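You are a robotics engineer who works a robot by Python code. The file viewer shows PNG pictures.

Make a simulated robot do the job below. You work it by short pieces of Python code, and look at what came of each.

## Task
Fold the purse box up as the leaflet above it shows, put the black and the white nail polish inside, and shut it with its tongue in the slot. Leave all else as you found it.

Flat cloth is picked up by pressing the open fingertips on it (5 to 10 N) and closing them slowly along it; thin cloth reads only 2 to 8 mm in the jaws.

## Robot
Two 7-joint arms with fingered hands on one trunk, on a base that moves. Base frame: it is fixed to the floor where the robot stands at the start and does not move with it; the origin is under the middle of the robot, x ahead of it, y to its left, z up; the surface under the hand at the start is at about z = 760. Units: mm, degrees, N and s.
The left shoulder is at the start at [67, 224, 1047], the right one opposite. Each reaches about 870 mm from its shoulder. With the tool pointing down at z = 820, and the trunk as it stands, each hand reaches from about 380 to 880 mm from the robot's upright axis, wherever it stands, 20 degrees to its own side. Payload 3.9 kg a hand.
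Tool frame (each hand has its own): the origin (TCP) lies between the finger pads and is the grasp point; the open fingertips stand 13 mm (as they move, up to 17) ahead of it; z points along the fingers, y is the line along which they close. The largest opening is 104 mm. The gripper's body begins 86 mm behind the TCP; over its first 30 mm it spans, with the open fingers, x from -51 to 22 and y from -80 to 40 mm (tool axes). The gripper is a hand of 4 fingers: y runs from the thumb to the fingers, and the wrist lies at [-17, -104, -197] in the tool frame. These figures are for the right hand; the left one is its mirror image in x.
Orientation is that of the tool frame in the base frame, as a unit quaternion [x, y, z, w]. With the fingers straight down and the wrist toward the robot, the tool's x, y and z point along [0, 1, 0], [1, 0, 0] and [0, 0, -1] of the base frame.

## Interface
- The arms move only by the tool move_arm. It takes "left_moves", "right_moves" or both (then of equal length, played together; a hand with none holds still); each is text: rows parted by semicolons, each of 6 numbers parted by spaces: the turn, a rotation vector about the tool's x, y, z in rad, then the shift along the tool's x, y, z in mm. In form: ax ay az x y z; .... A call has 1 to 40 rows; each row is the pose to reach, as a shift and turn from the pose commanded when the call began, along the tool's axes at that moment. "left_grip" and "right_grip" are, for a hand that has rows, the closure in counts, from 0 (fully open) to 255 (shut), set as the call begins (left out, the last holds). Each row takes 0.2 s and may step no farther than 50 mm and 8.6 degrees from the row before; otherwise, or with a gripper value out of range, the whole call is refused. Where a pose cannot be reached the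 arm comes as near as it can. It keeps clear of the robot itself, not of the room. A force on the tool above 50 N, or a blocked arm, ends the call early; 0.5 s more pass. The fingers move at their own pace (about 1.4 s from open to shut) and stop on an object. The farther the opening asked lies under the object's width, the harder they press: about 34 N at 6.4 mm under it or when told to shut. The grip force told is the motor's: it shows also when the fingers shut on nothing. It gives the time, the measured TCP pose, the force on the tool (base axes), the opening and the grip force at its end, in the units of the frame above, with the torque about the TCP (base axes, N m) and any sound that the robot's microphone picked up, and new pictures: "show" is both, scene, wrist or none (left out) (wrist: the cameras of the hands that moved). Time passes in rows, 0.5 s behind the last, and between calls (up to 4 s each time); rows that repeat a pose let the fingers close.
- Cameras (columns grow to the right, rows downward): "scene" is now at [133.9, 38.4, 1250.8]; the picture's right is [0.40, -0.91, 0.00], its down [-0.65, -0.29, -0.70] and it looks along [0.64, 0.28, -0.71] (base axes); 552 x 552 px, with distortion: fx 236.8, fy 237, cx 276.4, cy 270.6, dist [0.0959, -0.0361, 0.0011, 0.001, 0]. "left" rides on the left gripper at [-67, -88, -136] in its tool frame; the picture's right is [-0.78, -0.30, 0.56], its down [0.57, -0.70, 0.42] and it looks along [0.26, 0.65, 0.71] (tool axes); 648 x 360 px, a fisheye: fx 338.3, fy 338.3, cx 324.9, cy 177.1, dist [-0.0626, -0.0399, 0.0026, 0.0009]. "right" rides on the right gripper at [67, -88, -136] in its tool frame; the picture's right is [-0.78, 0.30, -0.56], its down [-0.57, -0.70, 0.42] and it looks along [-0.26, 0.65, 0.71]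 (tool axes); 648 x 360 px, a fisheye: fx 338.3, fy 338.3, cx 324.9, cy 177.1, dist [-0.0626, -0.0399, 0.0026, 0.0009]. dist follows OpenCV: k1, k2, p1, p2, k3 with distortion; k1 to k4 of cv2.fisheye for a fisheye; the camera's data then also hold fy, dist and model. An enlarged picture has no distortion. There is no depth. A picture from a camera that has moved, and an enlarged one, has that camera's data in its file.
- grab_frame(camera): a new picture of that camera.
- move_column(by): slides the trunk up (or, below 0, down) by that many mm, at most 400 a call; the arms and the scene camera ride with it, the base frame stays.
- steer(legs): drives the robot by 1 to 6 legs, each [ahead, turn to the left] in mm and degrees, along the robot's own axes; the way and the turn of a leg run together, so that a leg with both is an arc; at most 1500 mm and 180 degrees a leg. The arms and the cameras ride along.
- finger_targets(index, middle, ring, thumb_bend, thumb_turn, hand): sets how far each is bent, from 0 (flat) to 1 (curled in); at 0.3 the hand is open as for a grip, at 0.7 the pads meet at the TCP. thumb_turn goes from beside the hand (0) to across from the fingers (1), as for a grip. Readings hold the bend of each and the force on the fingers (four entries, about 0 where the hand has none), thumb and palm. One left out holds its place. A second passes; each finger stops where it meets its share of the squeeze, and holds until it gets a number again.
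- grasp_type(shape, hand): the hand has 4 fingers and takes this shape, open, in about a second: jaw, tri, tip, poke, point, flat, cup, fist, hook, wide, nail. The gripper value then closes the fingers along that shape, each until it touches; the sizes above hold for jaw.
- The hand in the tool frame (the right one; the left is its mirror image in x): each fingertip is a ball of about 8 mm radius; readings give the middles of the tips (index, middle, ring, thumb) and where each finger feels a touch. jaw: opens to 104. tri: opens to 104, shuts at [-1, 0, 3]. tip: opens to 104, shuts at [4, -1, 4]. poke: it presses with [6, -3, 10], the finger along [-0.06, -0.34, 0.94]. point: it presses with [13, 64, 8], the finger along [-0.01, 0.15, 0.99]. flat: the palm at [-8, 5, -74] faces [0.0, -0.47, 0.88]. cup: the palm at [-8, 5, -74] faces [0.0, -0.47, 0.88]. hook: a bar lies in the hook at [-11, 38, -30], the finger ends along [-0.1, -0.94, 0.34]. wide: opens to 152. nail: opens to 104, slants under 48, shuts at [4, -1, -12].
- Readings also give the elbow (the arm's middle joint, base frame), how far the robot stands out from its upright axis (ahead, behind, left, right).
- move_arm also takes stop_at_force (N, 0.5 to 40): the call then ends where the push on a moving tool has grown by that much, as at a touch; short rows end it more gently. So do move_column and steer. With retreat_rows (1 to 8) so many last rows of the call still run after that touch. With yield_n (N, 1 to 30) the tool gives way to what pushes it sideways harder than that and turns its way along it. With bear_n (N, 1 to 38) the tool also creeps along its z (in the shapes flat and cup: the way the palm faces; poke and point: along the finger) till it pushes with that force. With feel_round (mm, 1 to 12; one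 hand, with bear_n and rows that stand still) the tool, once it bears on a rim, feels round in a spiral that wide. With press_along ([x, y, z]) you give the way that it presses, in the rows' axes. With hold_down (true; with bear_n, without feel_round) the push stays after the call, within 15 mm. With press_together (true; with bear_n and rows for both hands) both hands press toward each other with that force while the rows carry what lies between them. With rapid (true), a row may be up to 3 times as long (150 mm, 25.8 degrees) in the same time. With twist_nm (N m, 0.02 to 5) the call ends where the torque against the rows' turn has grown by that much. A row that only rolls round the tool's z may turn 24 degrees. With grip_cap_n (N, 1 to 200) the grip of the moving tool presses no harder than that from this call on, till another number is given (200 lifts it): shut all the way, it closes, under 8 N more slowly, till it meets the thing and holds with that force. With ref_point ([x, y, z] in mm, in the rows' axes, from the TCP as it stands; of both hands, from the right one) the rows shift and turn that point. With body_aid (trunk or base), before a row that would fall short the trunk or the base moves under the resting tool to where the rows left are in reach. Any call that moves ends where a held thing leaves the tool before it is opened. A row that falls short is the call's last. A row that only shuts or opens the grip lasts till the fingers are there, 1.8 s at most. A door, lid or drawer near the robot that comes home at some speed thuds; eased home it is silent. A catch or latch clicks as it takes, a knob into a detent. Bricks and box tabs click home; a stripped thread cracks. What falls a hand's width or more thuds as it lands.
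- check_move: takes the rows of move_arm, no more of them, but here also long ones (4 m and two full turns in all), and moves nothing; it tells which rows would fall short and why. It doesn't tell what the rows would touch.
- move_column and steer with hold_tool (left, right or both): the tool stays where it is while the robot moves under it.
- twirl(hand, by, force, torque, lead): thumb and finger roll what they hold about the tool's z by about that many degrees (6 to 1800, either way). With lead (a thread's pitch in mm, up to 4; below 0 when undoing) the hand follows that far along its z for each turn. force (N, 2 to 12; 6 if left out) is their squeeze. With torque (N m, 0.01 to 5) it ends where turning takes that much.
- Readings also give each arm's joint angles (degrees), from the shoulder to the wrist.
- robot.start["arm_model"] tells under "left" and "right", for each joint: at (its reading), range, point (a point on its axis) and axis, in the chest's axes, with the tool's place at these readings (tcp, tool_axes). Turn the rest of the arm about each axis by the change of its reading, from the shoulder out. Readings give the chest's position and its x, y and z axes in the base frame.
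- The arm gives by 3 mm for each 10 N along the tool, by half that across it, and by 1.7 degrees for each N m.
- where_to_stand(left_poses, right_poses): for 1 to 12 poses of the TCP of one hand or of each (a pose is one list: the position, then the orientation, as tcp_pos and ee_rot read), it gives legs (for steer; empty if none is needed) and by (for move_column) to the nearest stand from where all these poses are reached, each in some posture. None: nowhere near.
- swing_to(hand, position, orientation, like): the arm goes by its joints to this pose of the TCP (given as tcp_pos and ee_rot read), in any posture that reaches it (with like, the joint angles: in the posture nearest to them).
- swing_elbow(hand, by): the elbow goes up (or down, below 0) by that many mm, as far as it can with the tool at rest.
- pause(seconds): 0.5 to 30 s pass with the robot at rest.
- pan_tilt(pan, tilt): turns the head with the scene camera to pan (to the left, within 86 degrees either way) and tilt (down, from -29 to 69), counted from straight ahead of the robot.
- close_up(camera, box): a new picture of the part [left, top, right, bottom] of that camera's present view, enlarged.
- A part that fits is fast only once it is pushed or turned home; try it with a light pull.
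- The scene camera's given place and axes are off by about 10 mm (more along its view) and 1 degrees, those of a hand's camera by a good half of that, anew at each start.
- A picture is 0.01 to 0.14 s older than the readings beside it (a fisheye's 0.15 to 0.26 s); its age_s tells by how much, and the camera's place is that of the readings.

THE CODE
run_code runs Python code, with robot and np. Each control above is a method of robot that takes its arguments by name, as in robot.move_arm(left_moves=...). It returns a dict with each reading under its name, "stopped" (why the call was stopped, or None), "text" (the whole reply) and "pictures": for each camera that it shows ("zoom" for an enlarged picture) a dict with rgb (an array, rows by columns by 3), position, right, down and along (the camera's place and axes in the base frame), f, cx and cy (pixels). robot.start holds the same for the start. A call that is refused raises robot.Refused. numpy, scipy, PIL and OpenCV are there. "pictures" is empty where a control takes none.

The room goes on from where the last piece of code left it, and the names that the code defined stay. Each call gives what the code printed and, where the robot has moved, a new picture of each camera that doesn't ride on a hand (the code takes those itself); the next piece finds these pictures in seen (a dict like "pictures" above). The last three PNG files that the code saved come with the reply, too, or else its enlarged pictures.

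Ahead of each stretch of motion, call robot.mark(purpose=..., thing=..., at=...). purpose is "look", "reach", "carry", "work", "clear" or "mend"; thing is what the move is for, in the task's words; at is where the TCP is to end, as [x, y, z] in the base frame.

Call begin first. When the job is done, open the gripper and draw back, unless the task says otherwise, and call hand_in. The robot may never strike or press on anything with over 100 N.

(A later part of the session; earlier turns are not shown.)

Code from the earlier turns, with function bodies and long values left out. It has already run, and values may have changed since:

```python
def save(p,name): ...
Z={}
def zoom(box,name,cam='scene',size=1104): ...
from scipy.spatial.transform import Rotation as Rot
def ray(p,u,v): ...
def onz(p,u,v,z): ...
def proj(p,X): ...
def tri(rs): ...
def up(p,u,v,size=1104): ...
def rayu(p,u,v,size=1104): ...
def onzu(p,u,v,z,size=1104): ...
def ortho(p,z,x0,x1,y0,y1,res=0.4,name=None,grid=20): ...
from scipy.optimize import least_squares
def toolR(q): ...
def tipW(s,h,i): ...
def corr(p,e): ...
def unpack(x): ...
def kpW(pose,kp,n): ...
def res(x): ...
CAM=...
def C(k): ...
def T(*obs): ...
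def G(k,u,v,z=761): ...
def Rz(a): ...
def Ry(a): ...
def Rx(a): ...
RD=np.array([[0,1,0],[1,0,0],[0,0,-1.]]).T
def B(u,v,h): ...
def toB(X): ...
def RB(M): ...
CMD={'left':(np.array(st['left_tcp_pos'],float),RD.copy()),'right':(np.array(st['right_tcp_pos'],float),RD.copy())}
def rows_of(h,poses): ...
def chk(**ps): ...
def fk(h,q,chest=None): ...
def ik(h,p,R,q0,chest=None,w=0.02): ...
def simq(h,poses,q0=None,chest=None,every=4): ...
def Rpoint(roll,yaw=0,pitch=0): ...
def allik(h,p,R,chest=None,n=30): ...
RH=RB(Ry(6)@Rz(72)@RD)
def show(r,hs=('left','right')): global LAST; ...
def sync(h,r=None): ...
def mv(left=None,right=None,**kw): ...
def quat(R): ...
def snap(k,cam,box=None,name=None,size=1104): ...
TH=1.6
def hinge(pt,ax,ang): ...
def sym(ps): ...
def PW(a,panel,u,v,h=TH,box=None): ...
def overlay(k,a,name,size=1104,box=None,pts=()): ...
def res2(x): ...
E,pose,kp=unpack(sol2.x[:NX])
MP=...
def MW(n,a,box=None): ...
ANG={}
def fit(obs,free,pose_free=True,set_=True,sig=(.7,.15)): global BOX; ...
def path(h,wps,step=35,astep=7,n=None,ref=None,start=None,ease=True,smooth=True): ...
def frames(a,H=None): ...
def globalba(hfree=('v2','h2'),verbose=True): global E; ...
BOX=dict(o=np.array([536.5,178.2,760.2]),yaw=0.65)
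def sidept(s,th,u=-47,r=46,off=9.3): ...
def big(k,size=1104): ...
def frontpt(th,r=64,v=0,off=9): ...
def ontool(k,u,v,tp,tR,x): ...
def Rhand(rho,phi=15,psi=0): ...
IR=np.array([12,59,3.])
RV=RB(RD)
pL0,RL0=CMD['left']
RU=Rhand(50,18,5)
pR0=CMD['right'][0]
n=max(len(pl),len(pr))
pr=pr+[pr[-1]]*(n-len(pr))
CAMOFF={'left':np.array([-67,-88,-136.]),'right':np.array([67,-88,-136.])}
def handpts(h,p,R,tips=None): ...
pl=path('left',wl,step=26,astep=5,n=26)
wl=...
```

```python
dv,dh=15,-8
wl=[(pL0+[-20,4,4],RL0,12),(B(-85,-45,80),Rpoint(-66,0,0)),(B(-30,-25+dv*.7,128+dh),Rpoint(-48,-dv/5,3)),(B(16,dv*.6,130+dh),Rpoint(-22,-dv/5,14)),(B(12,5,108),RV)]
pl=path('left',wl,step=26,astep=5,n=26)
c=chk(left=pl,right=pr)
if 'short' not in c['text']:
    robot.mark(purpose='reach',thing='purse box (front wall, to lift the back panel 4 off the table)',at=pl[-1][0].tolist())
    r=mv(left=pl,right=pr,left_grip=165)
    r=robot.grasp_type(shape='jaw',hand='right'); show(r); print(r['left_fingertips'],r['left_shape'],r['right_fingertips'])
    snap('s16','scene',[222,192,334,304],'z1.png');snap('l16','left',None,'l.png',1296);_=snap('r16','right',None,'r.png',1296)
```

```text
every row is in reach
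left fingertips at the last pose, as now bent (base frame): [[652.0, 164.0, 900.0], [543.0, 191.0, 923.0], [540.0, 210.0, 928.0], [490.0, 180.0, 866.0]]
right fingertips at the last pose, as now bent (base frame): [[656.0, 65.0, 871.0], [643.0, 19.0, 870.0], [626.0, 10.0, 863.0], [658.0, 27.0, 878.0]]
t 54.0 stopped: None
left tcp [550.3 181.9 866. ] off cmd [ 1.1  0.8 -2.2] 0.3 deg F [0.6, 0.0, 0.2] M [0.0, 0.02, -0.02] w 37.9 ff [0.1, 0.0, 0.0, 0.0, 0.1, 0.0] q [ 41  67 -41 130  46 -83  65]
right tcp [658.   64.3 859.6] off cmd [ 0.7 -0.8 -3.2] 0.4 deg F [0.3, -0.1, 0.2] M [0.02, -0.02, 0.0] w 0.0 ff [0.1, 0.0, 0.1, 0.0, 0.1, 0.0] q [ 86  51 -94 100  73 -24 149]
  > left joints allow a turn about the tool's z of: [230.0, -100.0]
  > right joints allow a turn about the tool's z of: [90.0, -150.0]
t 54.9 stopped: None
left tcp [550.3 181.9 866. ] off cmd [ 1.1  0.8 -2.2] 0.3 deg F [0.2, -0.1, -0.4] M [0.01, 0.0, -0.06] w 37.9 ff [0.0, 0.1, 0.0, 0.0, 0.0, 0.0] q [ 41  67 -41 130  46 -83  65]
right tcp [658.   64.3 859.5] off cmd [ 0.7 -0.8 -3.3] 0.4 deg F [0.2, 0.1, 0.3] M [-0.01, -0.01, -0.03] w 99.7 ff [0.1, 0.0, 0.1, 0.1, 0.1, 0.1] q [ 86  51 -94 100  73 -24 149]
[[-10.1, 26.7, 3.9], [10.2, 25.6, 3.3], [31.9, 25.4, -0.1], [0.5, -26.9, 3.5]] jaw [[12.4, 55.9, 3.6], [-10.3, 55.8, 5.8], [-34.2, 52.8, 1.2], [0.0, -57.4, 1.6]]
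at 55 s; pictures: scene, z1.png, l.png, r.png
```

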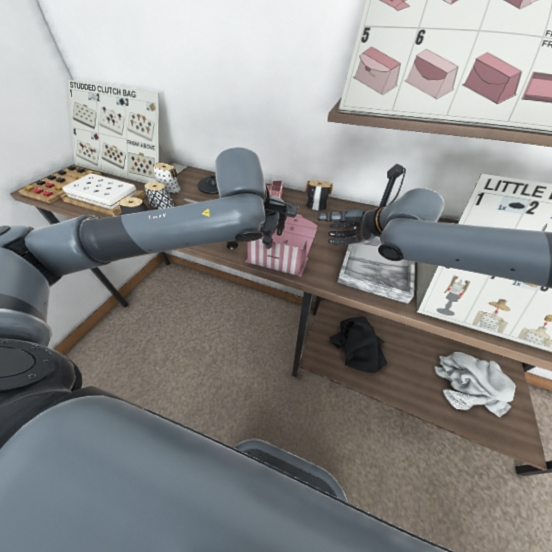

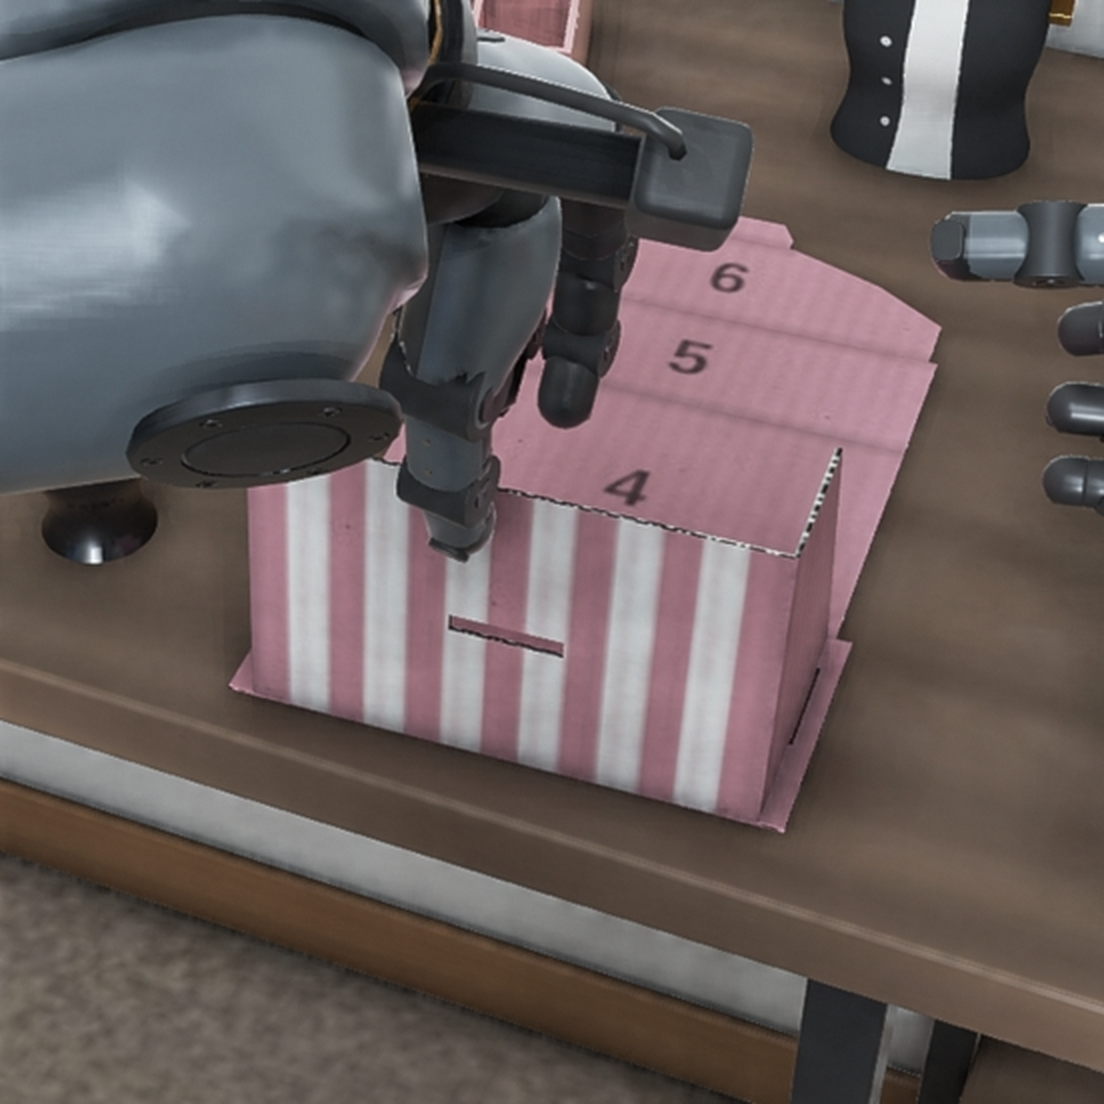

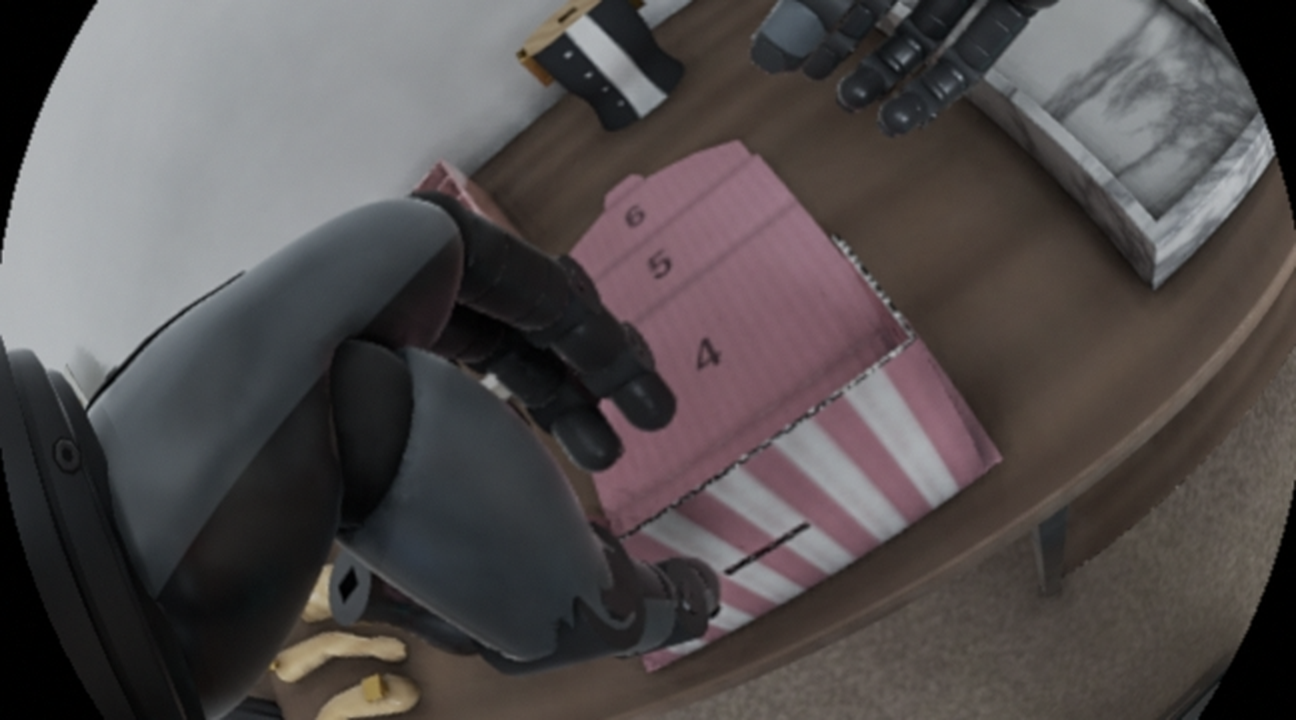

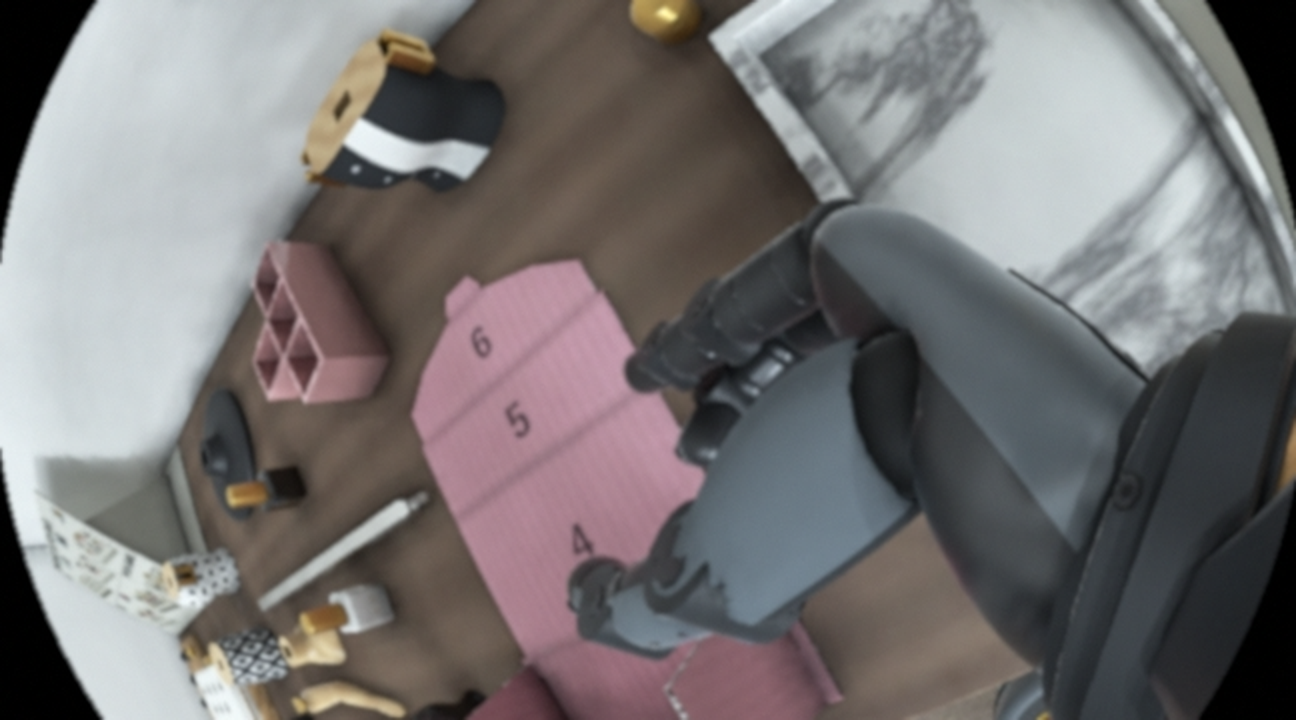

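```python
sync('left');sync('right')
O16={'s16':dict(FF_L=(230,683),FF_R=(784,829),FB_R=(853,644),H2f_R_o=(797,557),SF_R=(836,449),F6c_R=(942,328),T5_R=(937,365),TGb_R=(792,248),tsf_L_o=(449,615),tsb_R_o=(563,657)),
'l16':dict(size=1296,FF_R=(1002,459),FF_L=(645,670),H2f_R_o=(914,340),SF_R=(833,236),F6c_R=(740,140),T5_R=(757,153)),
'r16':dict(size=1296,F6c_R=(580,260),F6c_L=(411,415),T5_L=(421,446),T5_R=(604,291),FF_R=(841,701))}
s=fit(O16,['a3']); print(s.fun.round(1))
snap('r16z','right',[70,190,250,360],'z0.png')
snap('l16z','left',[330,150,510,330],'z1.png')
```

```text
shift [ 1.9  1.8 -0.6] box [539.1 177.8 760.2] 0.0 {'a3': np.float64(102.2)} sd [0.8 0.8 0.1 0.5] cost 17.0/63 max 2.9
[-0.7  0.  -0.5 -0.1 -0.6 -1.3 -1.9  0.2  0.6  2.9  0.9 -0.7  0.9 -1.   0.4 -0.4  0.5  0.8 -0.2  1.9 -0.4  1.3 -0.3  0.1  0.6  0.2  0.2 -0.5  1.3  0.7 -2.2
 -0.9  0.6  2.3 -0.4 -0.5  0.5  0.   0.6 -0.2  0.2  0.   0.8 -0.9 -0.9 -0.3  0.4 -0.1  0.5  0.3 -1.5 -0.2  0.  -0.2 -1.3 -0.5  0.1  0.7 -1.  -0.4  0.   0.
 -0. ]
at 55 s; pictures: z0.png, z1.png
```

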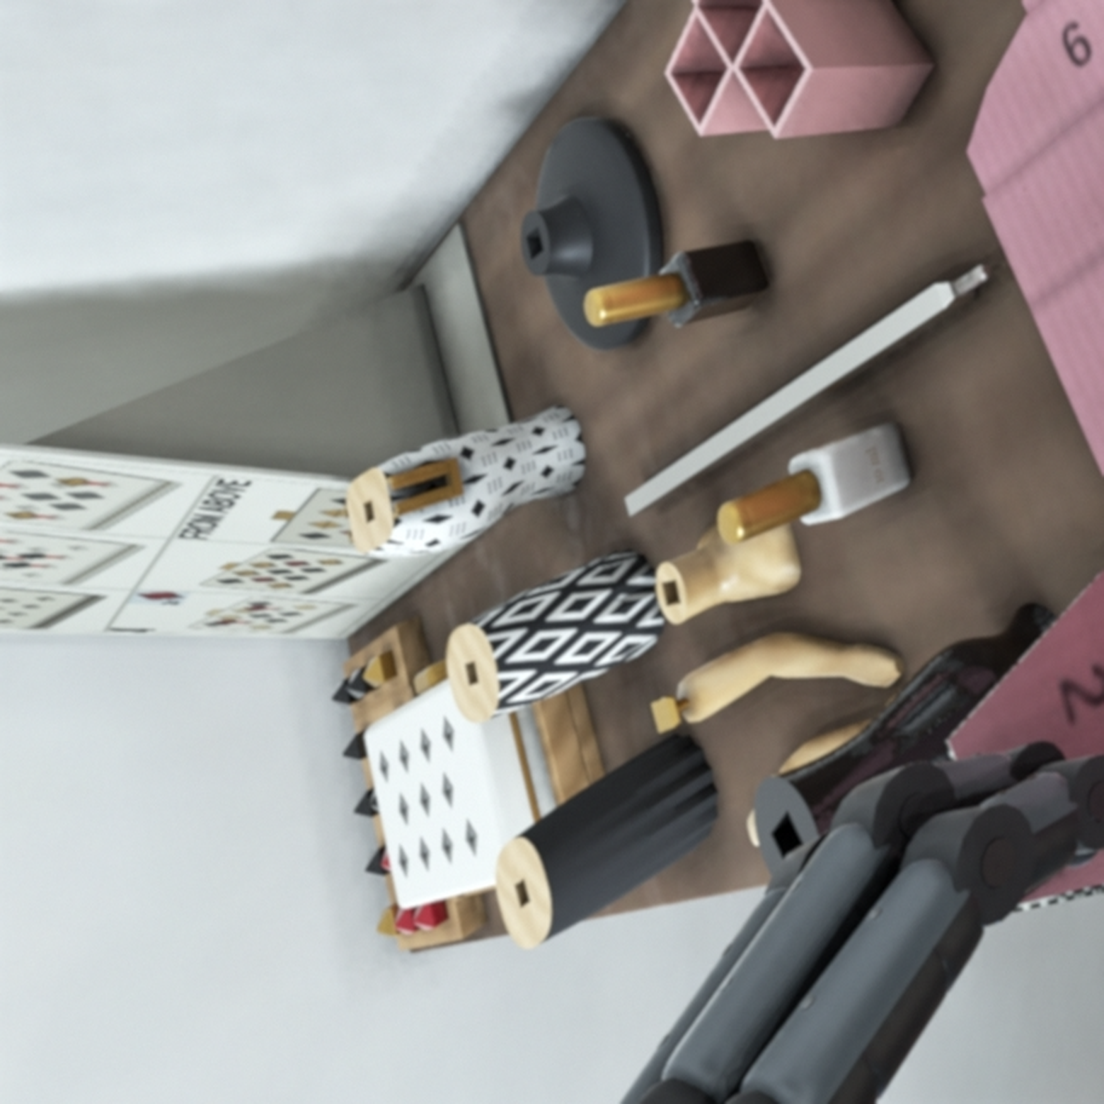

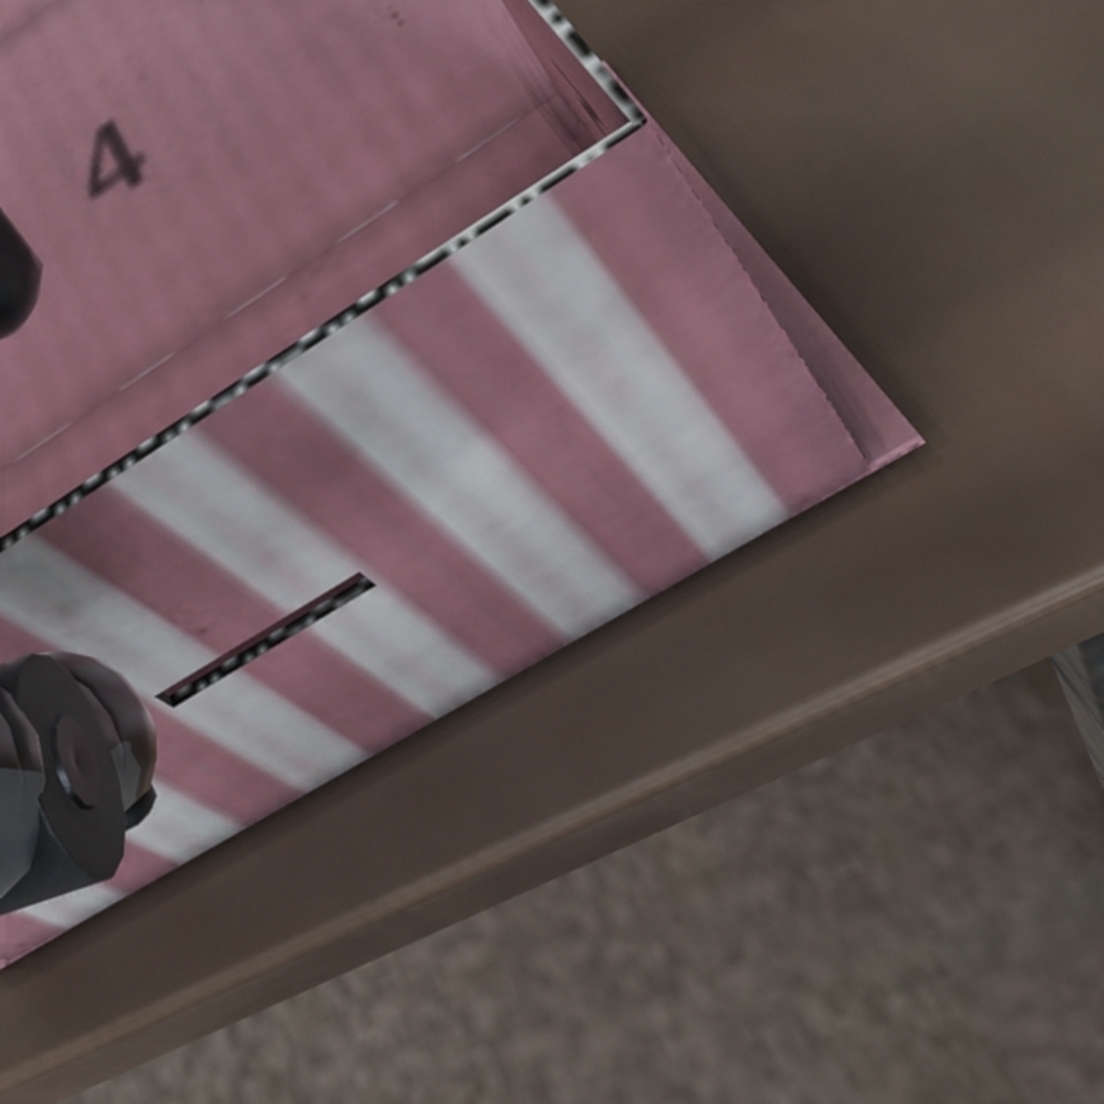

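```python
RV=RB(RD)
pl=path('left',[(B(14,5,73),RV)],step=14)
robot.mark(purpose='reach',thing='purse box (front wall)',at=pl[-1][0].tolist())
r=mv(left=pl,left_grip=190)
r=mv(left=[CMD['left']],left_grip=255,grip_cap_n=14); print(r['left_fingertips'],r['left_gripper_force'])
pl=path('left',[(B(12,1,90),RB(Rz(-1)@Ry(-4)@RD)),(B(10,-6,118),RB(Rz(-2)@Ry(-8)@RD))],step=12,astep=3)
robot.mark(purpose='work',thing='purse box (lift it so the back panel 4 can be folded)',at=pl[-1][0].tolist())
r=mv(left=pl); print(r['left_fingertips'],r['left_gripper_force'])
snap('s17','scene',[222,172,354,304],'z1.png');snap('l17','left',None,'l.png',1296);_=snap('r17','right',None,'r.png',1296)
```

```text
t 56.3 stopped: None
left tcp [552.8 181.8 833.9] off cmd [-0.3 -1.   0.7] 0.4 deg F [0.6, -0.5, -0.2] M [0.04, 0.01, -0.01] w 25.5 ff [0.0, 0.1, 0.0, 0.1, 0.0, 0.0] q [ 38  66 -43 129  41 -79  65]
  > left joints allow a turn about the tool's z of: [230.0, -100.0]
t 58.0 stopped: None
left tcp [552.8 181.8 833.9] off cmd [-0.3 -1.   0.7] 0.4 deg F [0.0, -0.4, -0.9] M [-0.01, 0.02, -0.01] w 0.1 ff [5.2, 3.4, 0.6, 0.1, 9.2, 0.0] q [ 38  66 -43 129  41 -79  65]
  > left_mean force: [-0.09, -0.03, -0.03]
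  > left_touch: [[-8.5, 1.9, 3.0], [10.0, -1.2, 2.9], [29.3, -2.4, -1.1], [1.4, -2.3, 3.3]]
  > right_mean force: [0.0, 0.07, -0.09]
  > left joints allow a turn about the tool's z of: [230.0, -100.0]
[[-6.7, 7.2, 3.9], [11.3, 4.8, 4.5], [29.5, 3.5, 1.2], [-1.0, -8.2, 2.6]] 14.0
t 59.5 stopped: None
left tcp [546.6 170.1 880.5] off cmd [-2.5 -1.7  2.3] 0.5 deg F [-0.5, -0.5, -0.8] M [-0.04, 0.09, 0.01] w 0.1 ff [8.9, 4.3, 1.3, 0.0, 14.3, 0.0] q [ 37  69 -40 135  37 -78  67]
  > left_touch: [[-8.5, 2.8, 2.6], [9.6, -0.8, 1.6], [29.4, -1.4, -3.1], [1.8, -1.5, 4.0]]
  > left joints allow a turn about the tool's z of: [240.0, -100.0]
[[-6.6, 8.7, 3.9], [11.3, 4.8, 4.5], [30.1, 2.8, -1.4], [0.3, -8.2, 1.9]] 14.3
at 60 s; pictures: scene, z1.png, l.png, r.png
```

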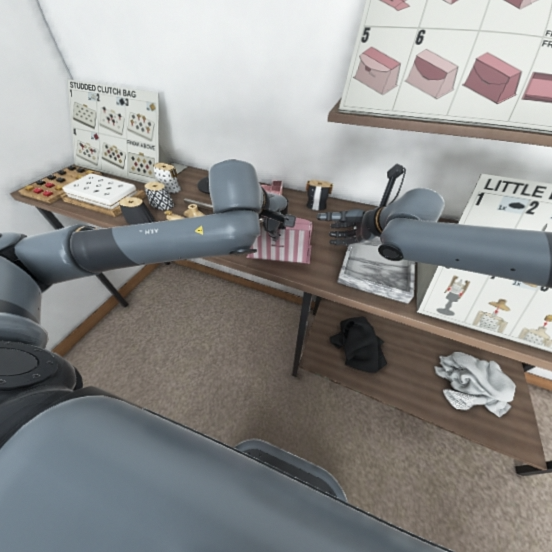

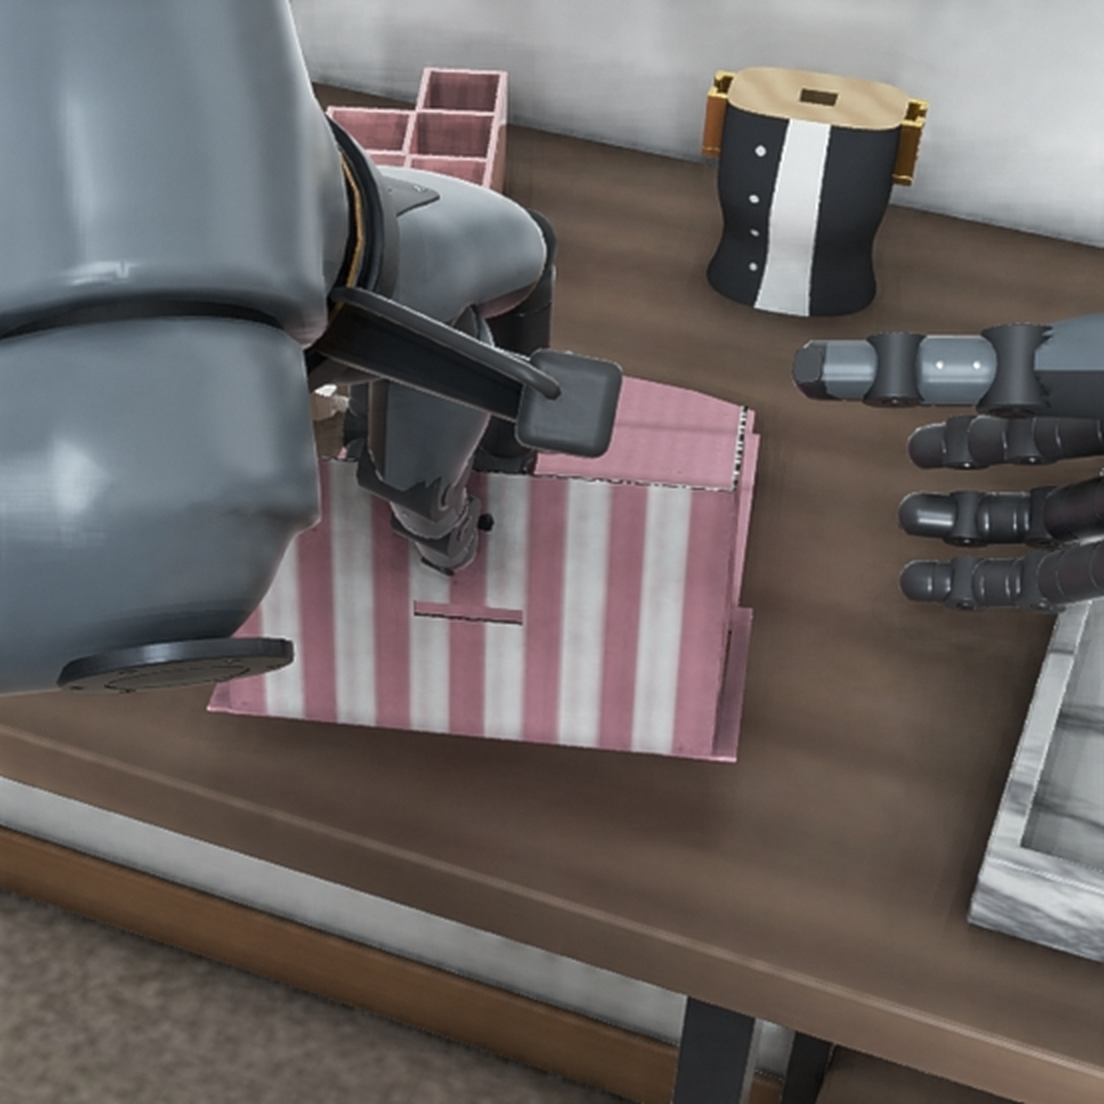

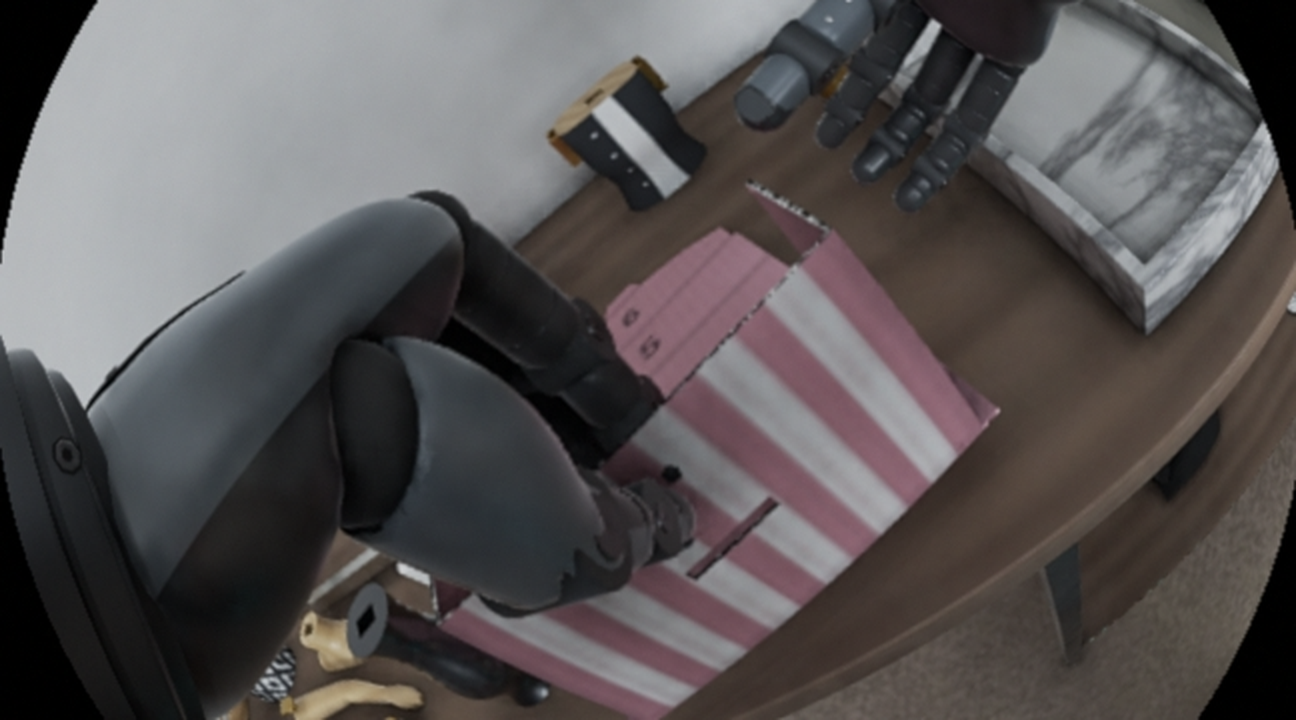

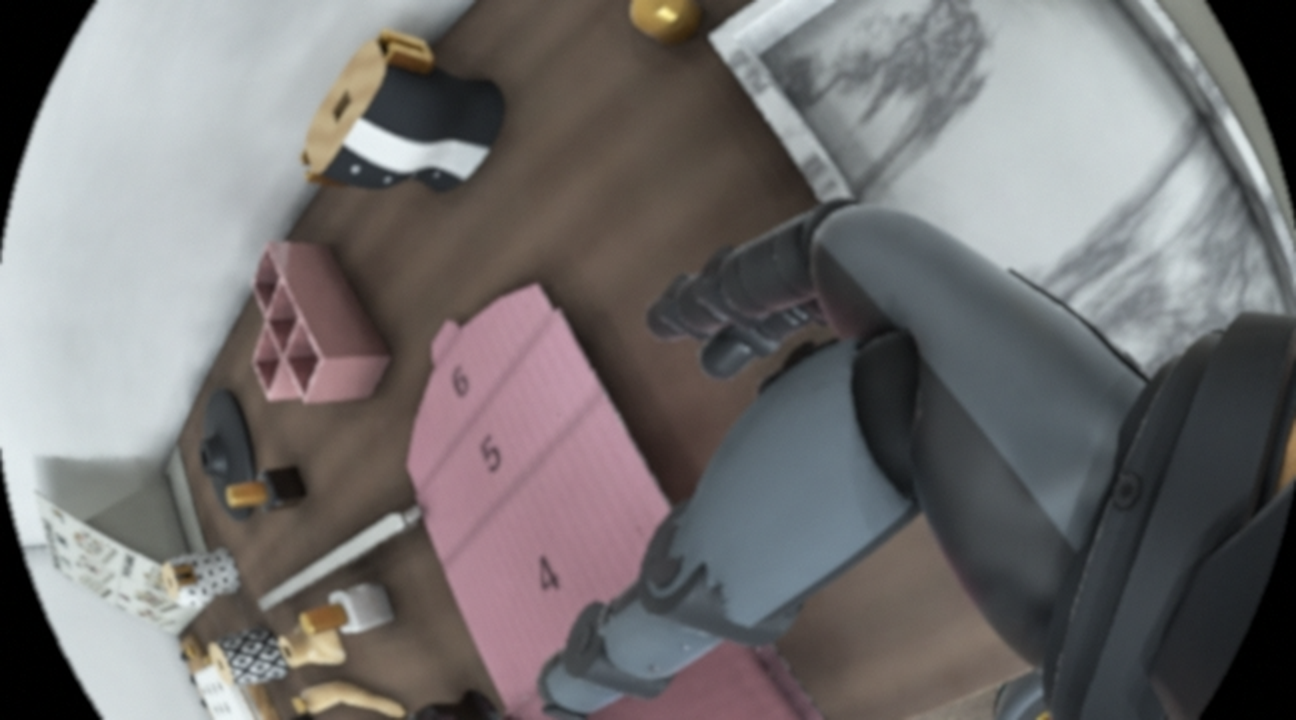

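```python
snap('r17z','right',[150,130,330,310],'z0.png')
snap('r17y','right',[180,225,240,285],'z1.png')
def fit6(obs,free,x0=None,sig=(.7,.15)):
    ks=list(obs)
    def W(n,a,x):
        t=n.split('_'); pan,u,v=MP[t[0]]; pan+=t[1] if pan=='side' else ''
        q=frames(a)[pan]@np.array([u,v*(1 if t[1]=='L' else -1),0 if len(t)>2 else TH,1.])
        return x[:3]+Rot.from_euler('ZYX',x[3:6],degrees=True).apply(q[:3])
    def un(x):
        a=dict(ANG); a.update(zip(free,x[6:6+len(free)])); return a,x[6+len(free):].reshape(-1,6)
    def f(x):
        a,N=un(x); r=[]
        for k,nz in zip(ks,N):
            p=corr(Z[k],E[CAM[k]]+nz); o=obs[k]; size=o.get('size',1104); ns=[n for n in o if n!='size']
            r+=list((proj(p,[W(n,a,x) for n in ns])-np.array([up(p,*o[n],size) for n in ns])).ravel()/0.8)+list(nz/np.repeat(sig,3))
        return np.r_[r,[(a[n]-ANG.get(n,0))/20 for n in free]]
    s=least_squares(f,np.r_[x0 if x0 is not None else np.r_[BOX['o'],BOX['yaw'],0,0],[ANG.get(n,0) for n in free],np.zeros(6*len(ks))],loss='soft_l1')
    a,N=un(s.x); print('pos',s.x[:3],'yaw,pitch,roll',s.x[3:6],{n:round(float(a[n]),1) for n in free},'cost %.1f/%d'%(s.cost,len(s.fun)))
    return s,a,(lambda n:W(n,a,s.x))
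ANG.update(a3=101,a4=0,a5=0,a6=0,at=0)
s,a,Wf=fit6({'s17':dict(FF_L=(206,709),FF_R=(736,762),FB_R=(752,609),H2f_R_o=(735,491),SF_R=(742,406),F6c_R=(754,410),T5_R=(761,435),tsf_L_o=(414,600),tsb_R_o=(523,623)),
'l17':dict(size=1296,FF_R=(1000,410),H2f_R_o=(830,230),SF_R=(748,184),F6c_R=(724,227),T5_R=(738,233)),
'r17':dict(size=1296,F6c_R=(537,283),F6c_L=(405,467),T5_R=(560,308),TGt_R=(450,320),TGt_L=(431,352))},['a4','a5','a6'])
for n in ('FF_L','FF_R','FB_L','FB_R','C5_L','C5_R','T5_L','T5_R','F6c_L','F6c_R','TGt_L'): print(n,Wf(n))
```

```text
pos [530.7 160.4 810.4] yaw,pitch,roll [ 9.1  5.8 -2. ] {'a4': -6.3, 'a5': -1.1, 'a6': 2.4} cost 24.3/59
FF_L [518.7 242.8 809. ]
FF_R [545.6  78.7 814.7]
FB_L [594.3 254.9 801.3]
FB_R [621.2  90.9 807. ]
C5_L [681.3 263.  782.9]
C5_R [706.4 109.7 788.2]
T5_L [727.5 270.4 771.9]
T5_R [752.7 116.7 777.3]
F6c_L [747.1 270.7 768.3]
F6c_R [771.5 122.4 773.5]
TGt_L [795.7 212.3 763.2]
at 60 s; pictures: z0.png, z1.png
```

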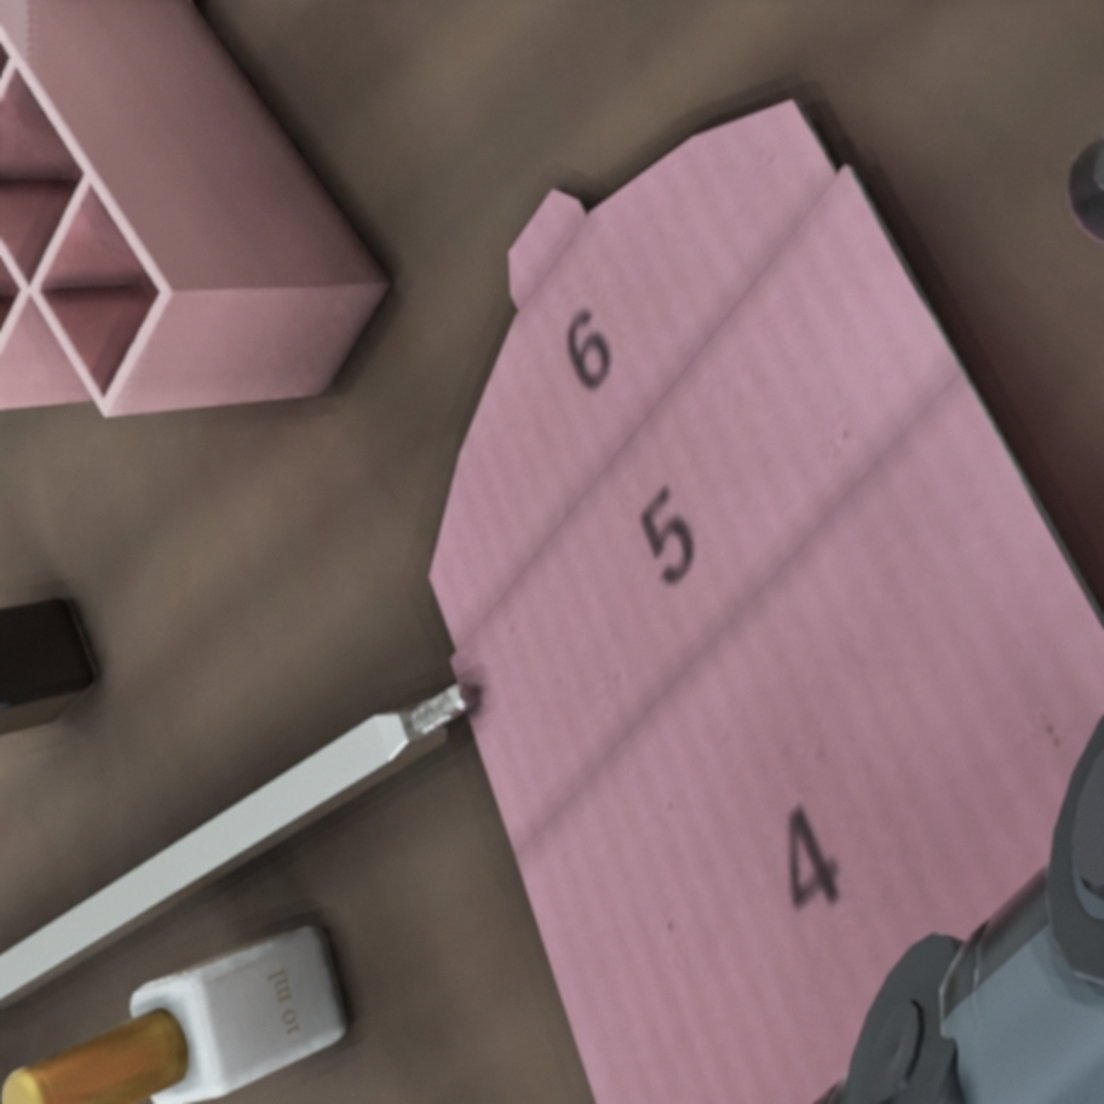

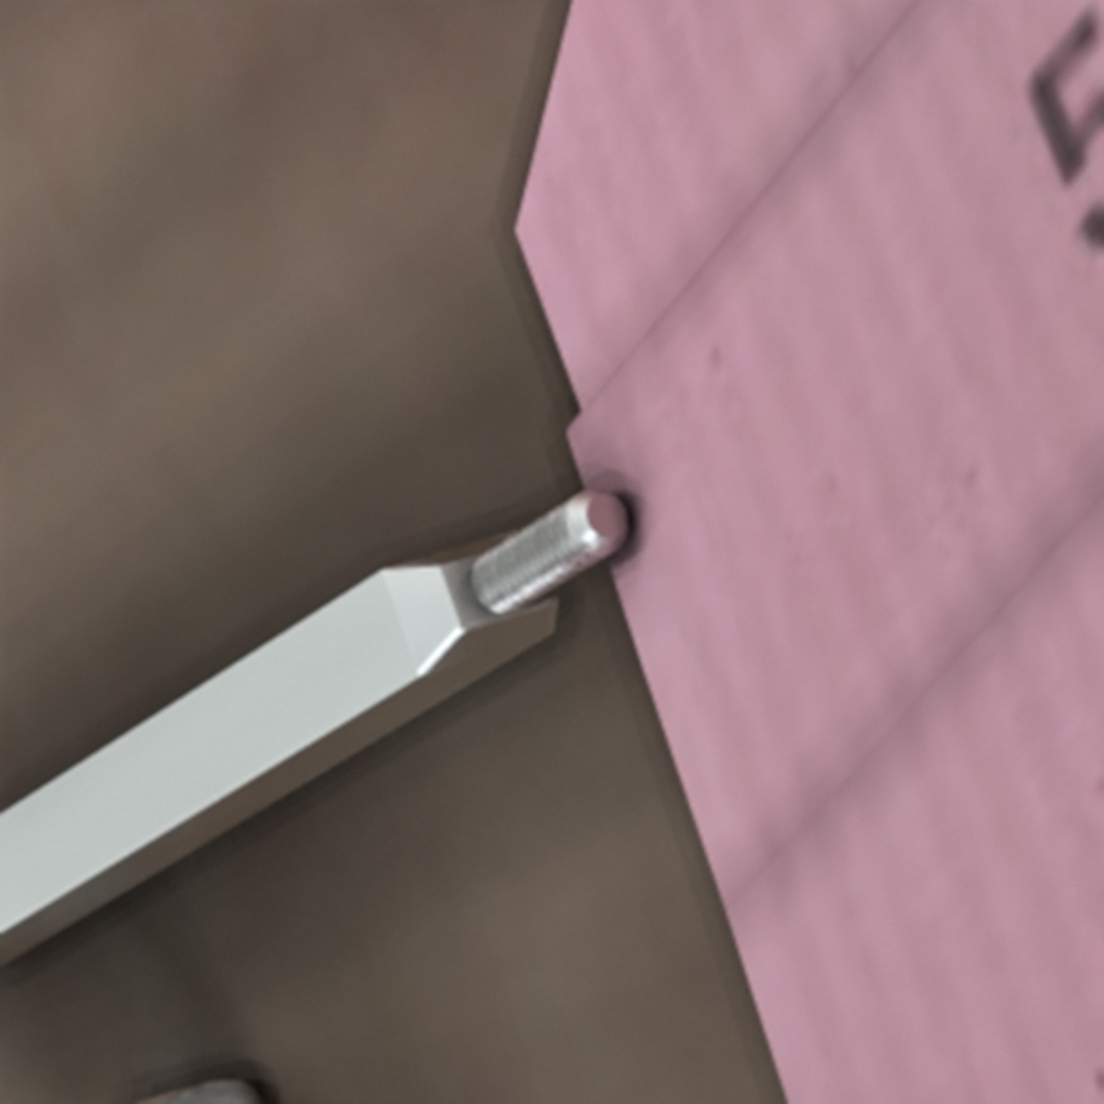

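```python
pl=path('left',[(B(10,-6,106),RB(Rz(-4)@Ry(-7)@RD)),(B(10,-3,106),RB(Rz(-10)@Ry(-7)@RD)),(B(10,2,120),RB(Rz(-13)@Ry(-10)@RD))],step=8,astep=2.2)
robot.mark(purpose='mend',thing='purse box (free its edge from under the rod)',at=pl[-1][0].tolist())
r=mv(left=pl); print(r['left_fingertips'],r['left_gripper_force'])
snap('s18','scene',[222,172,354,304],'z1.png');snap('l18','left',None,'l.png',1296);_=snap('r18','right',None,'r.png',1296)
```

```text
t 61.5 stopped: None
left tcp [549.2 177.6 882.1] off cmd [ 0.1 -2.2  1.9] 0.2 deg F [0.0, -0.3, -1.3] M [-0.01, 0.02, -0.02] w 0.1 ff [7.7, 4.0, 1.3, 0.0, 12.8, 0.0] q [ 33  75 -36 135  42 -64  57]
  > left_touch: [[-8.9, 2.2, 3.2], [9.5, -0.9, 2.9], [28.6, -3.0, -1.3], [1.3, -2.3, 4.7]]
  > left joints allow a turn about the tool's z of: [220.0, -110.0]
[[-7.7, 6.5, 3.5], [11.3, 4.8, 4.5], [30.1, 2.8, -1.4], [0.3, -8.2, 1.9]] 14.2
at 62 s; pictures: scene, z1.png, l.png, r.png
```

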